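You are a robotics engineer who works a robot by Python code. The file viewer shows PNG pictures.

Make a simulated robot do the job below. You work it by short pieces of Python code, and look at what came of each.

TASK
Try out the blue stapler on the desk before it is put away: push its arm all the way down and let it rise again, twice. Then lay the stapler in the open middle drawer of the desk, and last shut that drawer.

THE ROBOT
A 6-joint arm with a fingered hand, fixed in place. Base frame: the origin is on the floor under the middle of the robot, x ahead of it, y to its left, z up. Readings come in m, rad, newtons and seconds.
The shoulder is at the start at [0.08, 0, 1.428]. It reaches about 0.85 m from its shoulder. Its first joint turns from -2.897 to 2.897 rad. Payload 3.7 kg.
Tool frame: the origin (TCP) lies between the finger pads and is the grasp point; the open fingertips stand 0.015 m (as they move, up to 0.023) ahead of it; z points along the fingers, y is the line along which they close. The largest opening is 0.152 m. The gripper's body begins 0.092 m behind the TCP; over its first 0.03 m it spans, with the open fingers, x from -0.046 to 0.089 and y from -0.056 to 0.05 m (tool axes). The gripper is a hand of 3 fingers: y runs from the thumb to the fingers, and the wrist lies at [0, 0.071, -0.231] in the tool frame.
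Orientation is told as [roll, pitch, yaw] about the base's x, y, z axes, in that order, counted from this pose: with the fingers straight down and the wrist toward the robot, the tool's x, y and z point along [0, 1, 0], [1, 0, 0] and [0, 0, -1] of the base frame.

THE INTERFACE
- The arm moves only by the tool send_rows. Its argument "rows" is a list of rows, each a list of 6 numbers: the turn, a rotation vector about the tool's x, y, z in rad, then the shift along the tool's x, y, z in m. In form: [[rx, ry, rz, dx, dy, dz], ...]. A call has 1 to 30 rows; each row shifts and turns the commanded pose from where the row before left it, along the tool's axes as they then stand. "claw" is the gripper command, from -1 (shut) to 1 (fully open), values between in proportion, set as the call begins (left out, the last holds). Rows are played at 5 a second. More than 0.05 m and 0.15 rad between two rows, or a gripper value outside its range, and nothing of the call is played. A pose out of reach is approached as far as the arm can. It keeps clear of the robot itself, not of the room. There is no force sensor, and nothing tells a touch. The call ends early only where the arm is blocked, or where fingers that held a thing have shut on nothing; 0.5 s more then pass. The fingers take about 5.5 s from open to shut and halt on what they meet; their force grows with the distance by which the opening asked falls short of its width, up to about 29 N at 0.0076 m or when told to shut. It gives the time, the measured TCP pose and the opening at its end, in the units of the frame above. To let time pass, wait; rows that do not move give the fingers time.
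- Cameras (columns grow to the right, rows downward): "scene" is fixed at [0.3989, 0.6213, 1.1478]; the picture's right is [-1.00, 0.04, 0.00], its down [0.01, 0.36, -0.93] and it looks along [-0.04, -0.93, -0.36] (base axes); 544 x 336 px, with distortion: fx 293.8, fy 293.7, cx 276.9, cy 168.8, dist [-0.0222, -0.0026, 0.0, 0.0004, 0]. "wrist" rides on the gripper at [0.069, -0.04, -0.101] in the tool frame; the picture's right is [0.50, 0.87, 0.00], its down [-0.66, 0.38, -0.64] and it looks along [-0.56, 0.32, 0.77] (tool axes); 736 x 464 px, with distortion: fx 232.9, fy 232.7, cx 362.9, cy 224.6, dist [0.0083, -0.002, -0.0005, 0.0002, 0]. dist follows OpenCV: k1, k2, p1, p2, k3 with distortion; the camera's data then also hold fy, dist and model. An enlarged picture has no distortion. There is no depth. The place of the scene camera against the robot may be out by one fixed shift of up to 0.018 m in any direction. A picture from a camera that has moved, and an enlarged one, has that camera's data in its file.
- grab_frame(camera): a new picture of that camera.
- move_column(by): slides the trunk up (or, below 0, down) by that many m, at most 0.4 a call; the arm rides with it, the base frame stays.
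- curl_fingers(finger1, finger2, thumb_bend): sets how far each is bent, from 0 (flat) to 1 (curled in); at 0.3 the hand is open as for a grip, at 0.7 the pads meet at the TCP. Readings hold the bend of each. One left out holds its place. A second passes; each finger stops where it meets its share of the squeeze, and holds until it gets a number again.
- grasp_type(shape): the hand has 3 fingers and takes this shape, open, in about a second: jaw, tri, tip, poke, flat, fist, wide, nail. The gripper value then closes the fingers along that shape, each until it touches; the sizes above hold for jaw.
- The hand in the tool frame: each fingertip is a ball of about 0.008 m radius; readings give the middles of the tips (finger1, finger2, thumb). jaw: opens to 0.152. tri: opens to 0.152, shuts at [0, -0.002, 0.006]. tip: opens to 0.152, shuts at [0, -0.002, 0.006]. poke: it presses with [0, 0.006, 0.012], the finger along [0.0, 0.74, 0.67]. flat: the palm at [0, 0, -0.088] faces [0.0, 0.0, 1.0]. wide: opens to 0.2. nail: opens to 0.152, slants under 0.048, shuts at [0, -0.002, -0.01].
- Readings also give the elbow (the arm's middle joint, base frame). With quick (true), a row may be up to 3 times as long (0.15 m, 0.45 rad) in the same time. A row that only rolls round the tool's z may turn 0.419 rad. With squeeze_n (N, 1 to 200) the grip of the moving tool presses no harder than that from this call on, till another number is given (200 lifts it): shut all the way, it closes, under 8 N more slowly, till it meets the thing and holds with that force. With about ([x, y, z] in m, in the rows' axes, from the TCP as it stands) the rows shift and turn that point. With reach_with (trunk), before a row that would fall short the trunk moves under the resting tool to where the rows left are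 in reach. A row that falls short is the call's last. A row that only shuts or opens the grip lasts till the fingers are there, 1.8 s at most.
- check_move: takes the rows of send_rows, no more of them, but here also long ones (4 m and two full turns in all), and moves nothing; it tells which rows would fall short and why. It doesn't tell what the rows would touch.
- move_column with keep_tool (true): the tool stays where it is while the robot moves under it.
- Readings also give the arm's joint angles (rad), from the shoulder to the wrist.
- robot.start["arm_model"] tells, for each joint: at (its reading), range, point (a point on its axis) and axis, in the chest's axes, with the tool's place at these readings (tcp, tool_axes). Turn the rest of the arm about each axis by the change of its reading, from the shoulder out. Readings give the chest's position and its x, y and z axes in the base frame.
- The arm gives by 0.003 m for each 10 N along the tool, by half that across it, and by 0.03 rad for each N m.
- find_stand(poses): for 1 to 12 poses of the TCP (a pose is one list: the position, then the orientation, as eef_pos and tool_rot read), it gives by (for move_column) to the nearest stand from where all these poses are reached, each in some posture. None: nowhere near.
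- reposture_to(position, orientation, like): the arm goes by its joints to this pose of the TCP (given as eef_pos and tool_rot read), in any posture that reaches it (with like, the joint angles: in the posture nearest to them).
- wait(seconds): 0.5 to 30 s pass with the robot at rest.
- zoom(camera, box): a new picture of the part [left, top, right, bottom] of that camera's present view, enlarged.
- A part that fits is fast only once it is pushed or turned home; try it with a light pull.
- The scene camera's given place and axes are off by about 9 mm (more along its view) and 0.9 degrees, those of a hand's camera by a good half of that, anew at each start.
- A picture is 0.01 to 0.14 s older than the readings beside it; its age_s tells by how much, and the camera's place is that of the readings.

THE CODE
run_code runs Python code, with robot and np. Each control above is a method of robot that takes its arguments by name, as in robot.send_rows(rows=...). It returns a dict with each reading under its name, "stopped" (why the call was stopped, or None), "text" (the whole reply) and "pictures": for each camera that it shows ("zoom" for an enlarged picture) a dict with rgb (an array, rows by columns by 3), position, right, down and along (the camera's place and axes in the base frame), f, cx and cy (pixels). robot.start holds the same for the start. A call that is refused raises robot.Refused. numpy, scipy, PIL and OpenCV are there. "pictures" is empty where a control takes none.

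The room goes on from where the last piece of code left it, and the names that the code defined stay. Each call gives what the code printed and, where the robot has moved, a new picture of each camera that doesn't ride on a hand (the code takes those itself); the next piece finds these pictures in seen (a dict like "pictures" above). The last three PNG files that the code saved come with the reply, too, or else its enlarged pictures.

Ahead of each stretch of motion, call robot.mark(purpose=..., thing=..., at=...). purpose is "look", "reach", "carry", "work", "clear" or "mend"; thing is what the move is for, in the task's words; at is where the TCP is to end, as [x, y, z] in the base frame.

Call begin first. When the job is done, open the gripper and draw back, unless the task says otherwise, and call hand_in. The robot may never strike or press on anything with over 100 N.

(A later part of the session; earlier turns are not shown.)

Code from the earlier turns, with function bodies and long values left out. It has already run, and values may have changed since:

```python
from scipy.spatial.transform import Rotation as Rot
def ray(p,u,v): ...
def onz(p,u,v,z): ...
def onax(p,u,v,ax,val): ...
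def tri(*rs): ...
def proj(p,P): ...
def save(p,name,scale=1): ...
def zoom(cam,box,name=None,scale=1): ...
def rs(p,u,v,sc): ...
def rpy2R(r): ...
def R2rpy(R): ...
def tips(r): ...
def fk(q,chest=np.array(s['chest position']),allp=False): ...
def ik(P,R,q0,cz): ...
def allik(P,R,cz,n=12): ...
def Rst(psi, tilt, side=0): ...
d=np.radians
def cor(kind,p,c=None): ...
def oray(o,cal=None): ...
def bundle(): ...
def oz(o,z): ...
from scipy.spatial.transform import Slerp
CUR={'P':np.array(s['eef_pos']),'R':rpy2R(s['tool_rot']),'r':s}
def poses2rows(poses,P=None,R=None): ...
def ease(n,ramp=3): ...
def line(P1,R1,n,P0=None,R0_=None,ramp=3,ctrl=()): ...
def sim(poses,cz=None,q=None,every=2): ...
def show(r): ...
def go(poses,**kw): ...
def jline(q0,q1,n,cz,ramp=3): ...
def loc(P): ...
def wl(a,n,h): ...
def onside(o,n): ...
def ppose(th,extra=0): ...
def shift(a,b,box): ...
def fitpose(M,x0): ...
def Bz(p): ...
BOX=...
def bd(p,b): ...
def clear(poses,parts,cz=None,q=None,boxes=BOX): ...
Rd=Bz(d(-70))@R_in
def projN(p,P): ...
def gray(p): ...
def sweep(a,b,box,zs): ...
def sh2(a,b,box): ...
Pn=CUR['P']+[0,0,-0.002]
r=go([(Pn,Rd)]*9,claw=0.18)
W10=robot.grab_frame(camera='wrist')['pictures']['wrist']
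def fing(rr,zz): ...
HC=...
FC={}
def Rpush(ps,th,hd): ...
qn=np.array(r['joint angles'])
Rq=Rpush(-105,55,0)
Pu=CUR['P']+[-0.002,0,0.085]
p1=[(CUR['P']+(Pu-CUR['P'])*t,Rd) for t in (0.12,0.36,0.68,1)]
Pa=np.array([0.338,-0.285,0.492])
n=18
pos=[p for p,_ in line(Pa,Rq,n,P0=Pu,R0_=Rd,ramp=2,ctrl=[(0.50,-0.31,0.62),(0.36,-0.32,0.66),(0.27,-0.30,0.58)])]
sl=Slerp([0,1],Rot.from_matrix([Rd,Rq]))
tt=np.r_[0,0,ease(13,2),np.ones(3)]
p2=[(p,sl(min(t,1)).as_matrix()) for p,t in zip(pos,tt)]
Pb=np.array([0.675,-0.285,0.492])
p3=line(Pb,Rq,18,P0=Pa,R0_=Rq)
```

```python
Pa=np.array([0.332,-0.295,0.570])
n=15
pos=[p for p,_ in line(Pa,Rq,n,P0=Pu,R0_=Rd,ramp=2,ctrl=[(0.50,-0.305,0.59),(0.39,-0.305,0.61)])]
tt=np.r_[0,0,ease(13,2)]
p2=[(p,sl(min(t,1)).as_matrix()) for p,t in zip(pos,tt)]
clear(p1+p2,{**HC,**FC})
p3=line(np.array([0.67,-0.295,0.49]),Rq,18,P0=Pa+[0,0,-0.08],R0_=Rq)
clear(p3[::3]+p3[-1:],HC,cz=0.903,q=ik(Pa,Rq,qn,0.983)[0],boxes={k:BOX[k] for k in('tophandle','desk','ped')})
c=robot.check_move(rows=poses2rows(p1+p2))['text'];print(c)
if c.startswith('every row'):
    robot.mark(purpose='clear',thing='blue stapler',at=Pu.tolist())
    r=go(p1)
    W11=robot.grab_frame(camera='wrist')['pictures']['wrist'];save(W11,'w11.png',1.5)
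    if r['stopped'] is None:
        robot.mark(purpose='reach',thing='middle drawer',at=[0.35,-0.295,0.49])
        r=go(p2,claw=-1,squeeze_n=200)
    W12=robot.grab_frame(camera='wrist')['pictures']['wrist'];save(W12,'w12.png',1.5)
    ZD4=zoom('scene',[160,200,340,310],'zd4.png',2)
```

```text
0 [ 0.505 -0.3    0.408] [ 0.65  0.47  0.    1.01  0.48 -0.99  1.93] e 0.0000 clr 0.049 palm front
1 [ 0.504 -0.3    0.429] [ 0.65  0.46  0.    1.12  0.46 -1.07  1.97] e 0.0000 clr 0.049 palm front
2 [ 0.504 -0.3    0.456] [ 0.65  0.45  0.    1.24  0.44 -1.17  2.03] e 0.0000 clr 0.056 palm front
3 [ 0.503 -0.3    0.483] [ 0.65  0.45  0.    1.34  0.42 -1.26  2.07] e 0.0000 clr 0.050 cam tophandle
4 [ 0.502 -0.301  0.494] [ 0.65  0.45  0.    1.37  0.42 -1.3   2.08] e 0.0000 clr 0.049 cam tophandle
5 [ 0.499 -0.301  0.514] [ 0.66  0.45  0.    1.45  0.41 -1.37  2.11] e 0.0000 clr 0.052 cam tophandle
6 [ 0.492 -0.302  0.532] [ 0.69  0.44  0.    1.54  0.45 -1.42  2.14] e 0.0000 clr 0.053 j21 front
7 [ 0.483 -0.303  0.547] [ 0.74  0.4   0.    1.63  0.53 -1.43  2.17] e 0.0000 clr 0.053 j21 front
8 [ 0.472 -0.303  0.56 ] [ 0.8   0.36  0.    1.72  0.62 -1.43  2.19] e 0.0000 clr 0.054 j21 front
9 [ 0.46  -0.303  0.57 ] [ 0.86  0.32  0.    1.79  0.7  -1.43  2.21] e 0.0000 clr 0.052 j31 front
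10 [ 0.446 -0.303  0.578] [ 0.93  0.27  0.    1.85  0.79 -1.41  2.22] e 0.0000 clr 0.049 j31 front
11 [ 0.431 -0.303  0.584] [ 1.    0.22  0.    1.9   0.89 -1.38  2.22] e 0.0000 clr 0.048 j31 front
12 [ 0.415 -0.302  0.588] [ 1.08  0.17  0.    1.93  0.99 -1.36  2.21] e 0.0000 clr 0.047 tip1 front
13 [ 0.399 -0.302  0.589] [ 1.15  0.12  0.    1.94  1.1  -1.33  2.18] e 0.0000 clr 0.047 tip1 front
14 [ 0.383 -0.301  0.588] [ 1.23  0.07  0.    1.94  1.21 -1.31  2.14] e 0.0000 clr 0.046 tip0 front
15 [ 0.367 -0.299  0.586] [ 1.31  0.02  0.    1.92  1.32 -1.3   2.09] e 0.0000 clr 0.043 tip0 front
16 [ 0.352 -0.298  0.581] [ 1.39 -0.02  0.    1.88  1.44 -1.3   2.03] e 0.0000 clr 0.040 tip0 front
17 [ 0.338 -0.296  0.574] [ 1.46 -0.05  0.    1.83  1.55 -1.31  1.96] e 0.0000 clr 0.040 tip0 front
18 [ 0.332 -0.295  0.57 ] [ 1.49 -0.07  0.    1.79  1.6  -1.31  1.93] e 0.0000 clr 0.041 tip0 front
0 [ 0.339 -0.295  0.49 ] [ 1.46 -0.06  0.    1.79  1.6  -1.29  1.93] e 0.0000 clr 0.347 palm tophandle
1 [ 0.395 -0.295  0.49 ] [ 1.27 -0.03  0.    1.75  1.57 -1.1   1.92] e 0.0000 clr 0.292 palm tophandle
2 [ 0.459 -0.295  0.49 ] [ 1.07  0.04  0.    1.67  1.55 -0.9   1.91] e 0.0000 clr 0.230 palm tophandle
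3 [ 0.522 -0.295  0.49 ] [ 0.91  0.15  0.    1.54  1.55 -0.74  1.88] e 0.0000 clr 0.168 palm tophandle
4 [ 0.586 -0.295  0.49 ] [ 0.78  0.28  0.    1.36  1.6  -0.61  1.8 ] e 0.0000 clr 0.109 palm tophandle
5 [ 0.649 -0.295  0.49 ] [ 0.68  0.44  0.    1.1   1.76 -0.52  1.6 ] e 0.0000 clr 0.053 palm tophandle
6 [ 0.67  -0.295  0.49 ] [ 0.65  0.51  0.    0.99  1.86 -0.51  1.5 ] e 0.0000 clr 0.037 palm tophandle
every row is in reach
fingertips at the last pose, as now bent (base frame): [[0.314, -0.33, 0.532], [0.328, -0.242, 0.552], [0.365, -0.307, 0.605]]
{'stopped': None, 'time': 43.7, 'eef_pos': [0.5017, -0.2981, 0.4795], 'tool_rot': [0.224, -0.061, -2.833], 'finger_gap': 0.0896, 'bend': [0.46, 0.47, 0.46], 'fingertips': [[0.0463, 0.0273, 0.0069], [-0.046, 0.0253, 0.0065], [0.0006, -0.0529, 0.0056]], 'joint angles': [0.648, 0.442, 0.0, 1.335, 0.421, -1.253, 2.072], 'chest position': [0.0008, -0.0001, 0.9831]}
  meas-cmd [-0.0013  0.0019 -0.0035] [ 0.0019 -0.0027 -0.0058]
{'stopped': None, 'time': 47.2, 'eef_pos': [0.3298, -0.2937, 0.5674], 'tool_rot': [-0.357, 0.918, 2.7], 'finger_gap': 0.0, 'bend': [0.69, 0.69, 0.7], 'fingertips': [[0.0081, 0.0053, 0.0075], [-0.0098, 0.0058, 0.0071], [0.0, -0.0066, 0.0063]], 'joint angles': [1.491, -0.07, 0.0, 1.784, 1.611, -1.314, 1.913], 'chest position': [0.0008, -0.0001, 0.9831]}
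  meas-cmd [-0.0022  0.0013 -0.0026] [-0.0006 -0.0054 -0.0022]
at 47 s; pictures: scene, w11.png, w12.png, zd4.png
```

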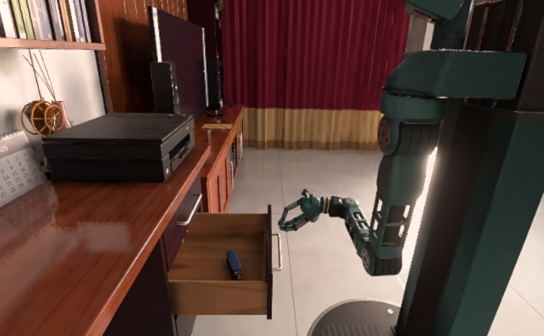

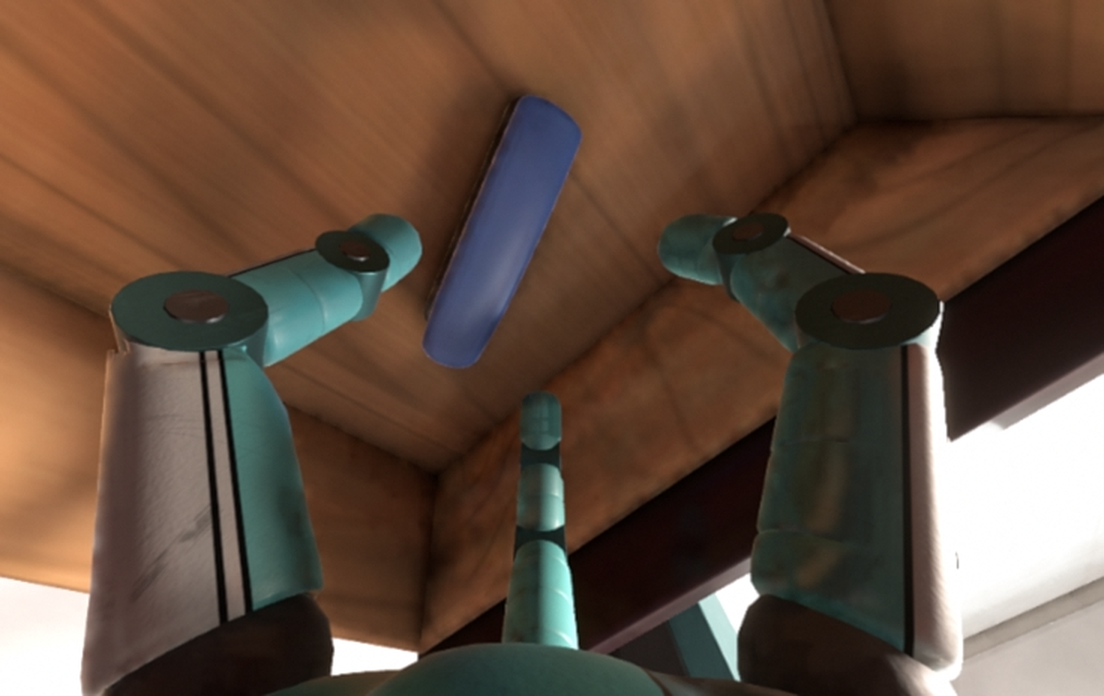

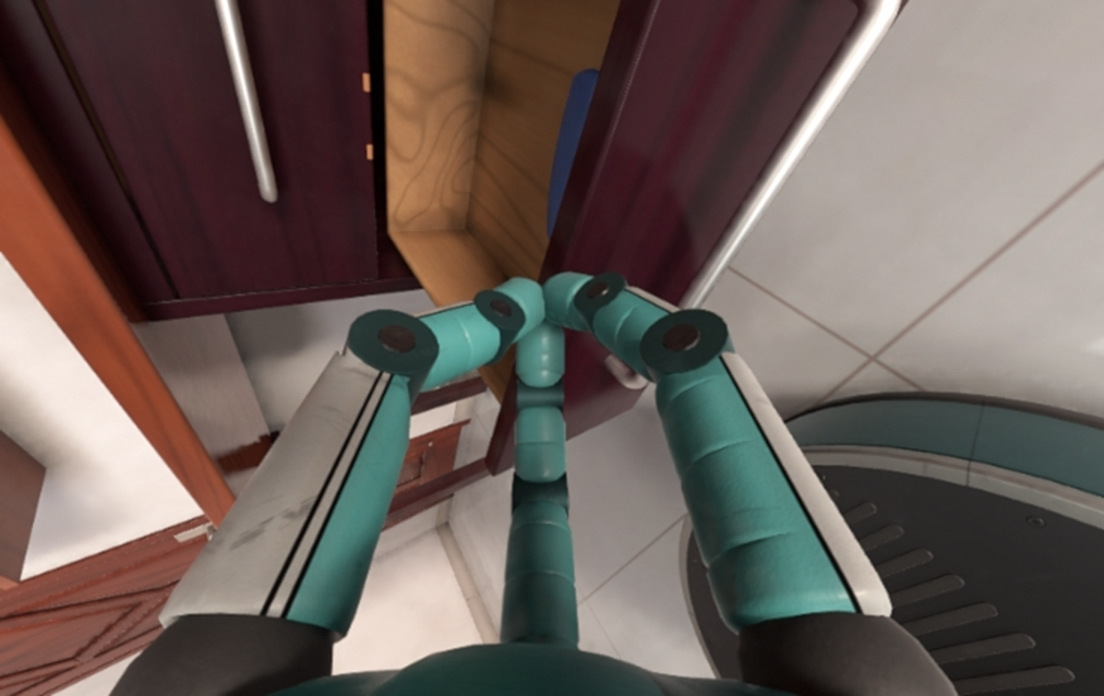

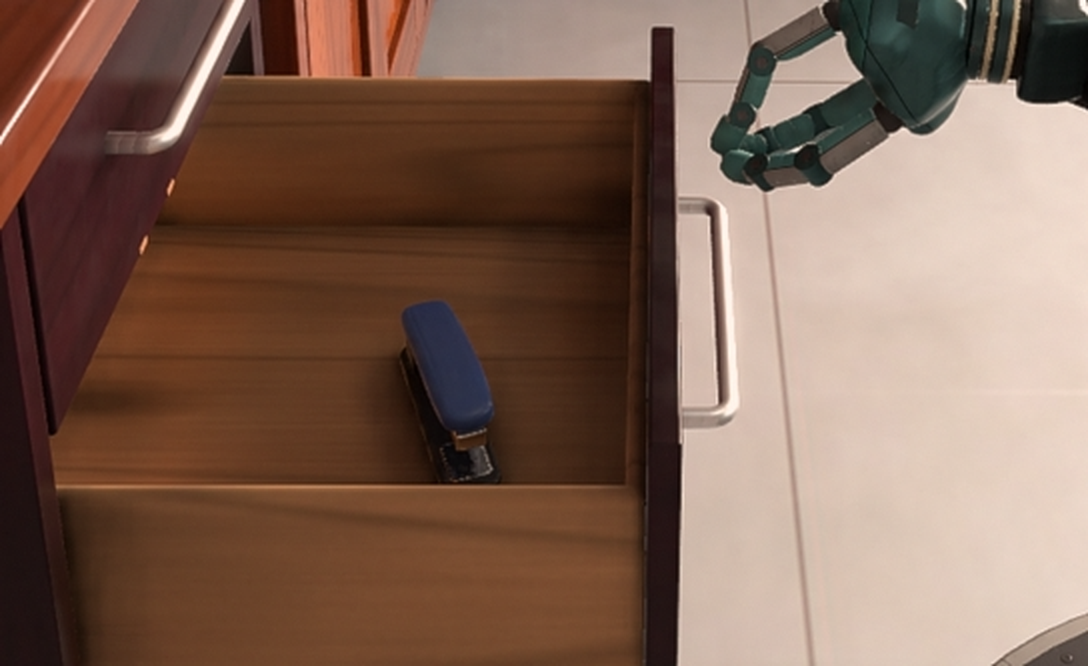

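```python
r=robot.move_column(by=-0.075);show(r);CUR['r']=r;CUR['P']=CUR['P']+[0,0,-0.075]
steps=np.array([.006,.007,.006,.006,.008,.012,.016]+[.02]*10+[.017,.014,.011,.009,.007,.005,.003])
print(steps.sum())
p3=[(CUR['P']+[x,0,0],Rq) for x in np.cumsum(steps)]
print(p3[-1][0])
c=robot.check_move(rows=poses2rows(p3+[(p3[-1][0]+[0.015,0,0],Rq)]))['text'];print(c)
if c.startswith('every row') and r['stopped'] is None:
    robot.mark(purpose='work',thing='middle drawer',at=[0.66,-0.294,0.492])
    r=go(p3)
    W13=robot.grab_frame(camera='wrist')['pictures']['wrist'];save(W13,'w13.png',1.5)
    ZD5=zoom('scene',[110,190,340,332],'zd5.png',2)
    ZD6=zoom('scene',[135,245,225,301],'zd6.png',2)
```

```text
{'stopped': None, 'time': 48.6, 'eef_pos': [0.331, -0.2927, 0.4928], 'tool_rot': [-0.357, 0.915, 2.701], 'finger_gap': 0.0, 'bend': [0.7, 0.7, 0.7], 'fingertips': [[0.0077, 0.0042, 0.0072], [-0.0066, 0.0036, 0.0058], [0.0001, -0.0069, 0.0058]], 'joint angles': [1.491, -0.07, 0.0, 1.785, 1.607, -1.314, 1.916], 'chest position': [-0.0002, -0.0006, 0.9077]}
0.327
[ 0.659 -0.295  0.495]
every row is in reach
fingertips at the last pose, as now bent (base frame): [[0.675, -0.3, 0.485], [0.676, -0.287, 0.488], [0.681, -0.297, 0.495]]
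{'stopped': None, 'time': 53.9, 'eef_pos': [0.6562, -0.2942, 0.4912], 'tool_rot': [-0.358, 0.911, 2.701], 'finger_gap': 0.0115, 'bend': [0.71, 0.71, 0.67], 'fingertips': [[0.0076, 0.0036, 0.0047], [-0.0071, 0.0045, 0.0049], [0.0, -0.008, 0.0008]], 'joint angles': [0.67, 0.468, 0.0, 1.042, 1.82, -0.518, 1.539], 'chest position': [-0.0003, -0.0007, 0.9077]}
  meas-cmd [-0.0028  0.0008 -0.0038] [ 0.003   0.0006 -0.0004]
at 54 s; pictures: scene, w13.png, zd5.png, zd6.png
```

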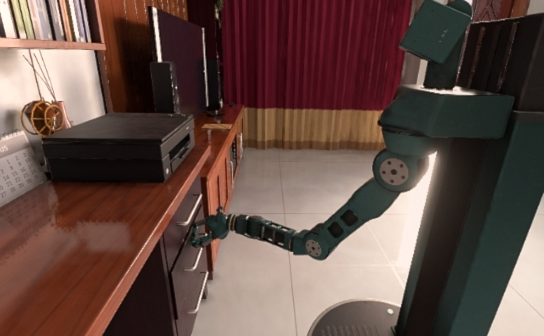

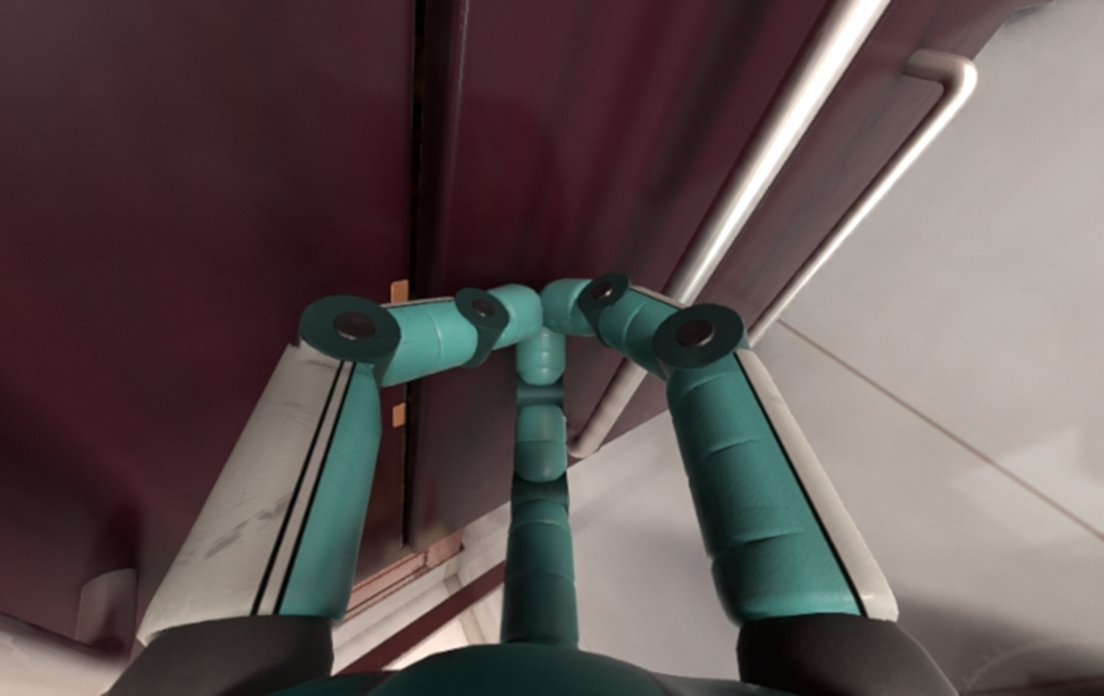

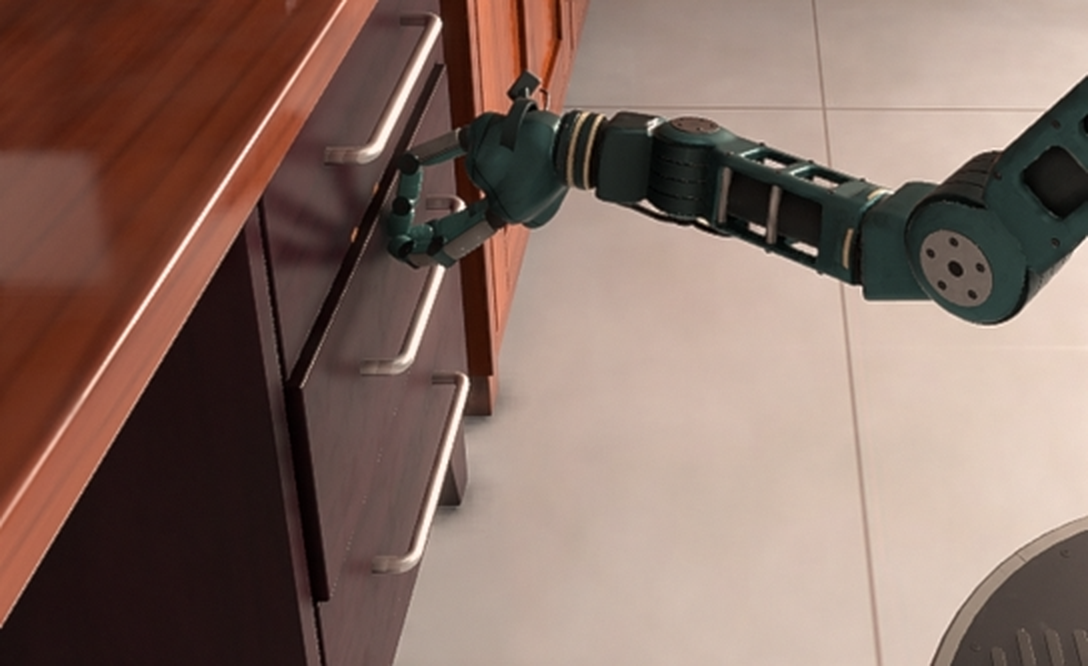

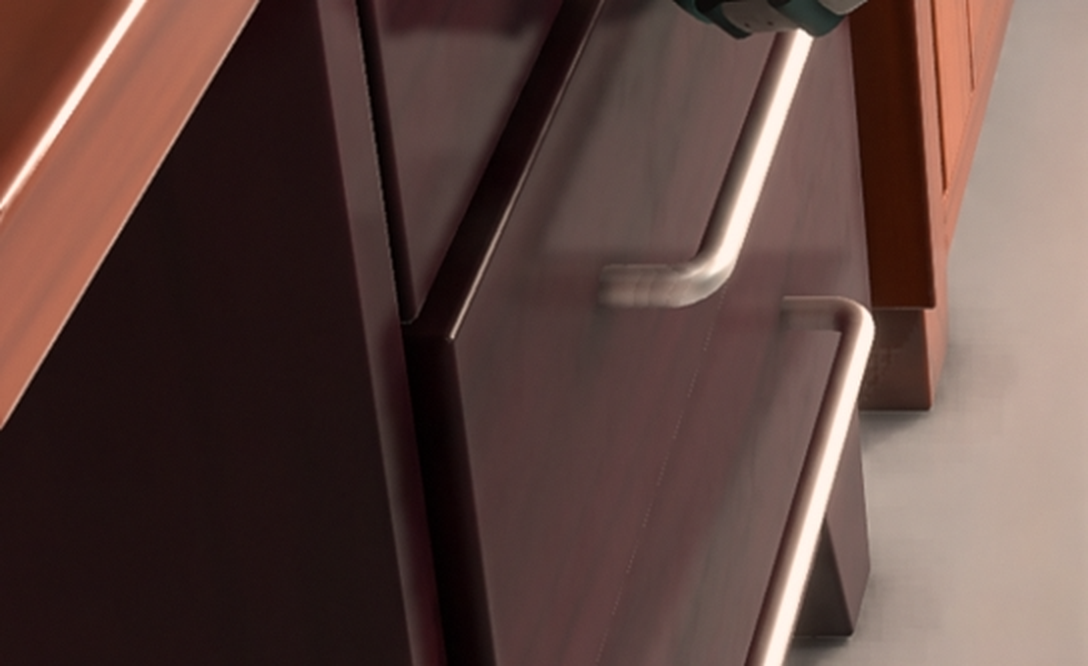

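```python
def oy(o,y):
    oo,dd=oray(o);return oo+dd*(y-oo[1])/dd[1]
a_=oy(('s',ZD6,456,338,2),-0.077);b_=oy(('s',ZD6,417,318,2),-0.077);print(a_,b_)
gap=b_[0]-a_[0];print('proud',gap)
tot=float(np.clip(gap,0.004,0.014))+0.004
r=go([(CUR['P']+[tot*t,0,0],Rq) for t in (0.3,0.6,0.85,1)])
ZD7=zoom('scene',[135,245,225,301],'zd7.png',2)
W14=robot.grab_frame(camera='wrist')['pictures']['wrist'];save(W14,'w14.png',1.5)
```

```text
[ 0.6685 -0.077   0.5312] [ 0.6775 -0.077   0.5375]
proud 0.009056835439488209
{'stopped': None, 'time': 55.4, 'eef_pos': [0.6647, -0.2943, 0.4913], 'tool_rot': [-0.358, 0.912, 2.702], 'finger_gap': 0.0094, 'bend': [0.71, 0.71, 0.67], 'fingertips': [[0.0058, 0.0029, 0.005], [-0.0059, 0.003, 0.0038], [0.0001, -0.006, 0.0015]], 'joint angles': [0.658, 0.501, 0.0, 0.981, 1.868, -0.515, 1.485], 'chest position': [-0.0019, -0.0002, 0.9078]}
  meas-cmd [-0.0074  0.0007 -0.0037] [ 0.0025 -0.0003  0.0006]
at 55 s; pictures: scene, zd7.png, w14.png
```

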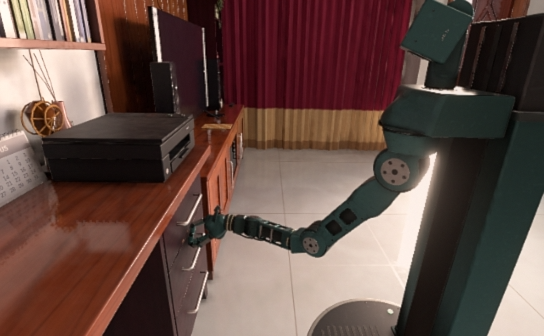

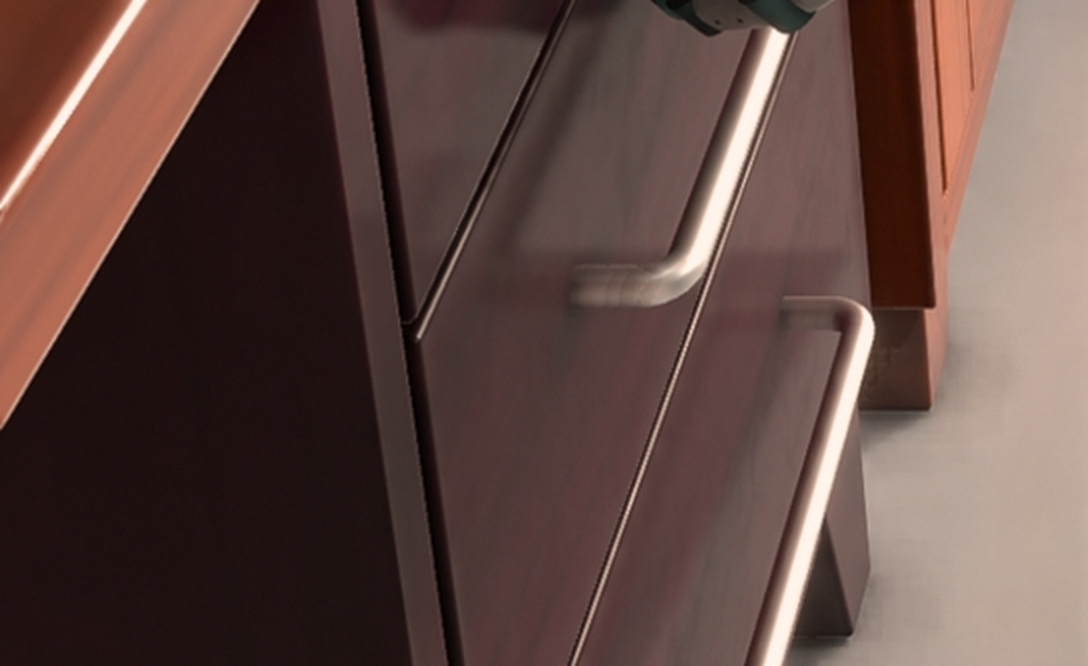

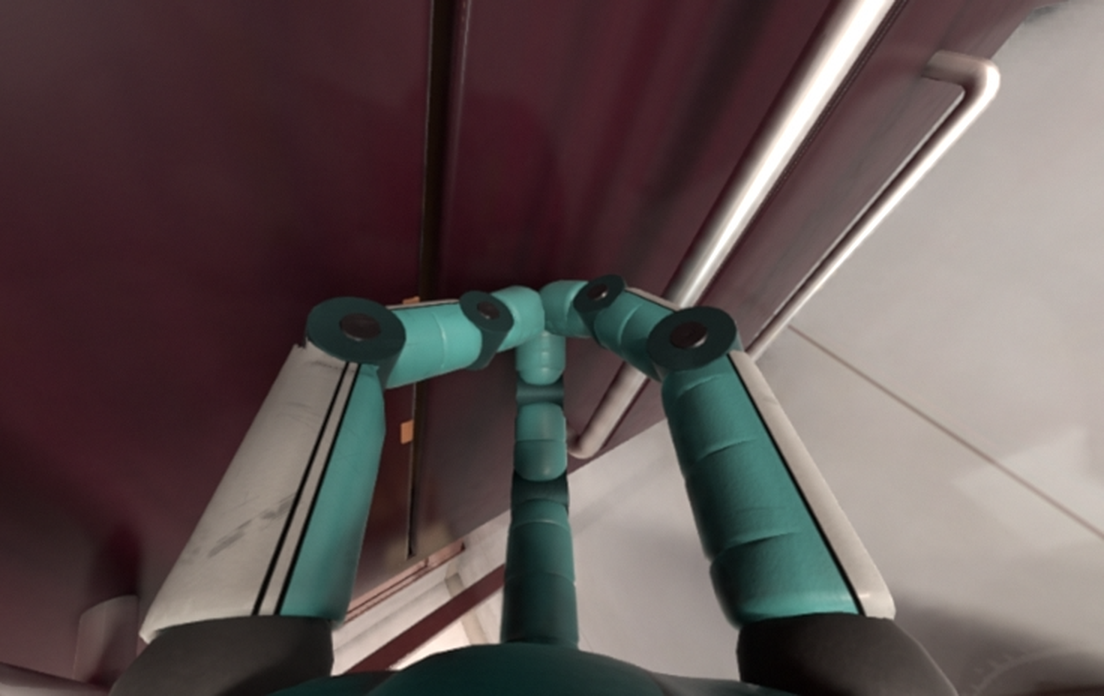

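```python
Pe=np.array([0.48,-0.295,0.53])
robot.mark(purpose='clear',thing='middle drawer',at=Pe.tolist())
r=go([(CUR['P']+[-x,0,x*0.1],Rq) for x in (0.01,0.03,0.055)])
r=go(line(Pe,Rq,10,ramp=2),claw=1)
ZD8=zoom('scene',[135,245,225,301],'zd8.png',2)
print(shift(ZD7,ZD8,(540,200,740,330)))
SE=robot.grab_frame(camera='scene')['pictures']['scene'];save(SE,'se.png',2)
W15=robot.grab_frame(camera='wrist')['pictures']['wrist'];save(W15,'w15.png',1.5)
```

```text
{'stopped': None, 'time': 56.5, 'eef_pos': [0.616, -0.2944, 0.4981], 'tool_rot': [-0.357, 0.917, 2.701], 'finger_gap': 0.0086, 'bend': [0.71, 0.71, 0.67], 'fingertips': [[0.0057, 0.0028, 0.0052], [-0.0055, 0.0027, 0.0047], [0.0001, -0.0075, 0.0007]], 'joint angles': [0.73, 0.354, 0.0, 1.25, 1.655, -0.56, 1.731], 'chest position': [-0.0003, 0.0002, 0.9089]}
  meas-cmd [-0.0011  0.0006 -0.0024] [-0.0001 -0.0045 -0.0012]
{'stopped': None, 'time': 59.2, 'eef_pos': [0.4791, -0.2933, 0.5291], 'tool_rot': [-0.354, 0.916, 2.701], 'finger_gap': 0.1512, 'bend': [0.3, 0.29, 0.29], 'fingertips': [[0.0732, 0.0426, 0.0062], [-0.0739, 0.043, 0.0054], [-0.0002, -0.0839, 0.0057]], 'joint angles': [1.018, 0.079, 0.0, 1.754, 1.438, -0.855, 2.068], 'chest position': [-0.0004, 0.0002, 0.9089]}
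  meas-cmd [-0.0009  0.0017 -0.0009] [-0.0014 -0.0029 -0.0036]
[-0.1488  0.0077]
at 59 s; pictures: scene, zd8.png, se.png, w15.png
```

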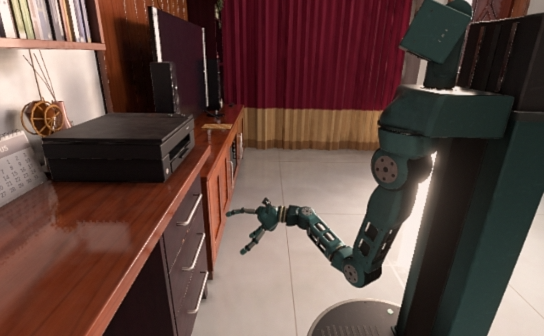

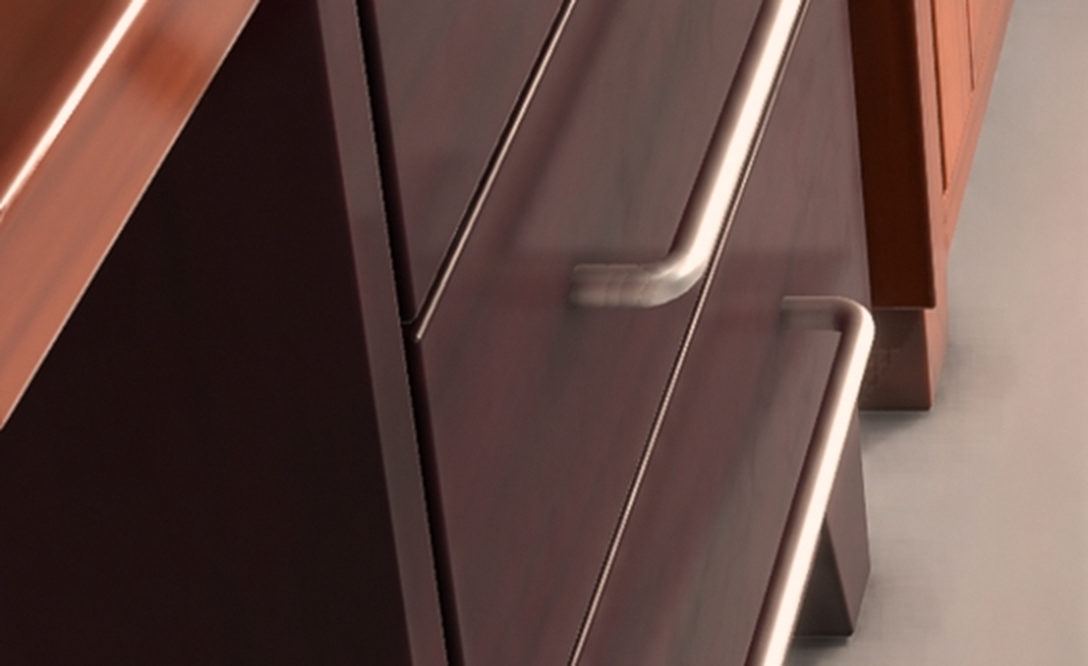

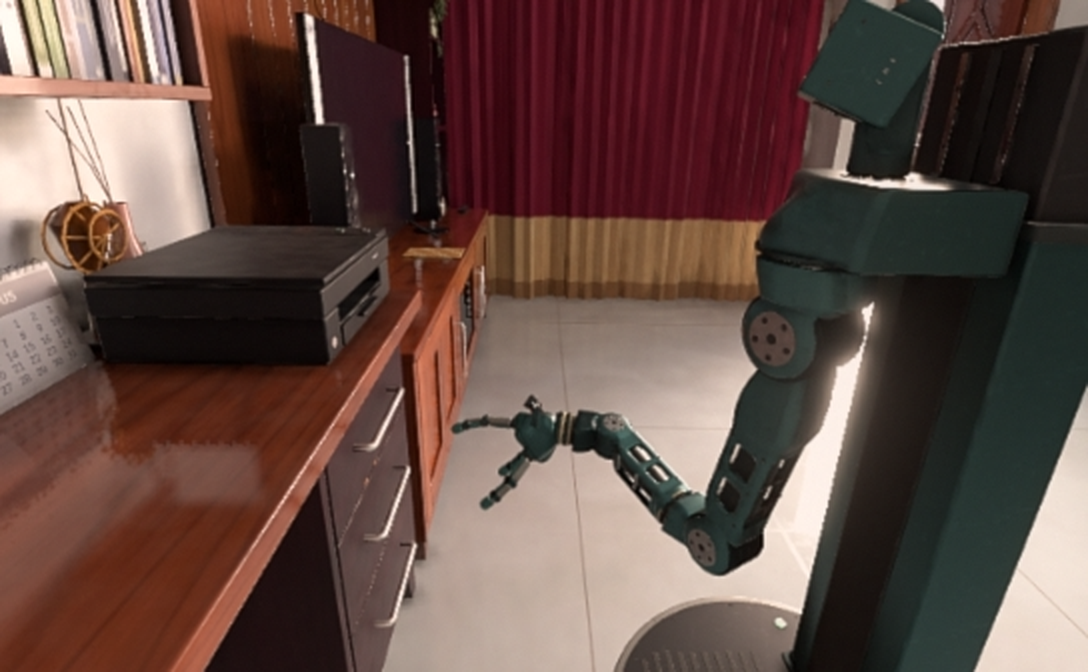

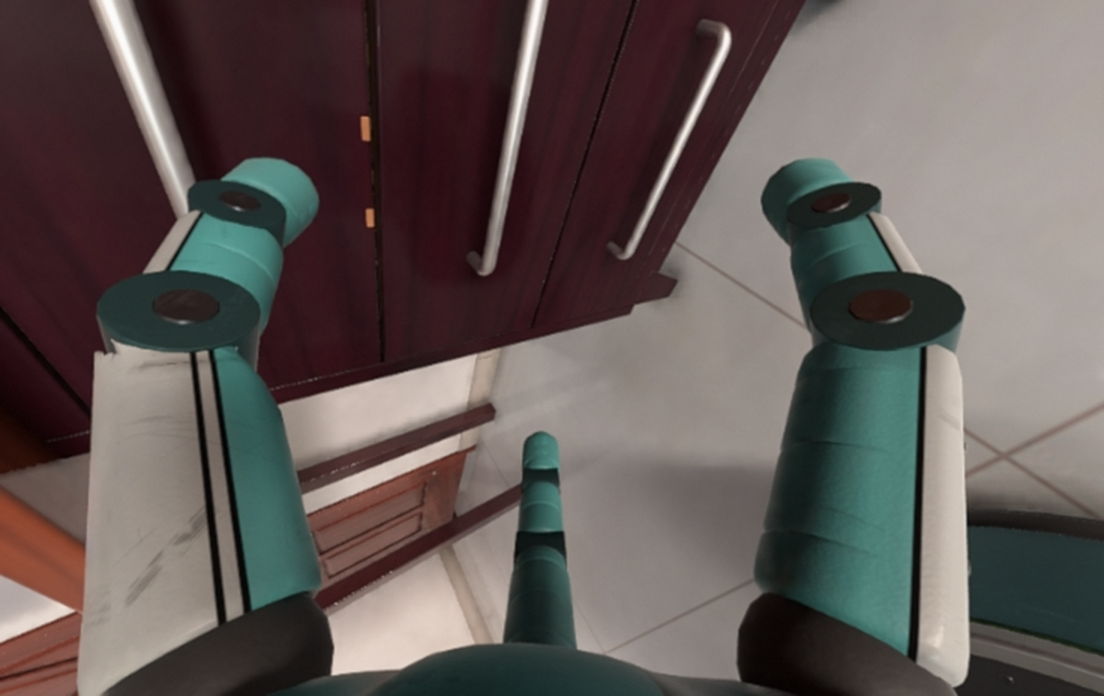

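Request:
hand_in()

```text
Handed in.
```

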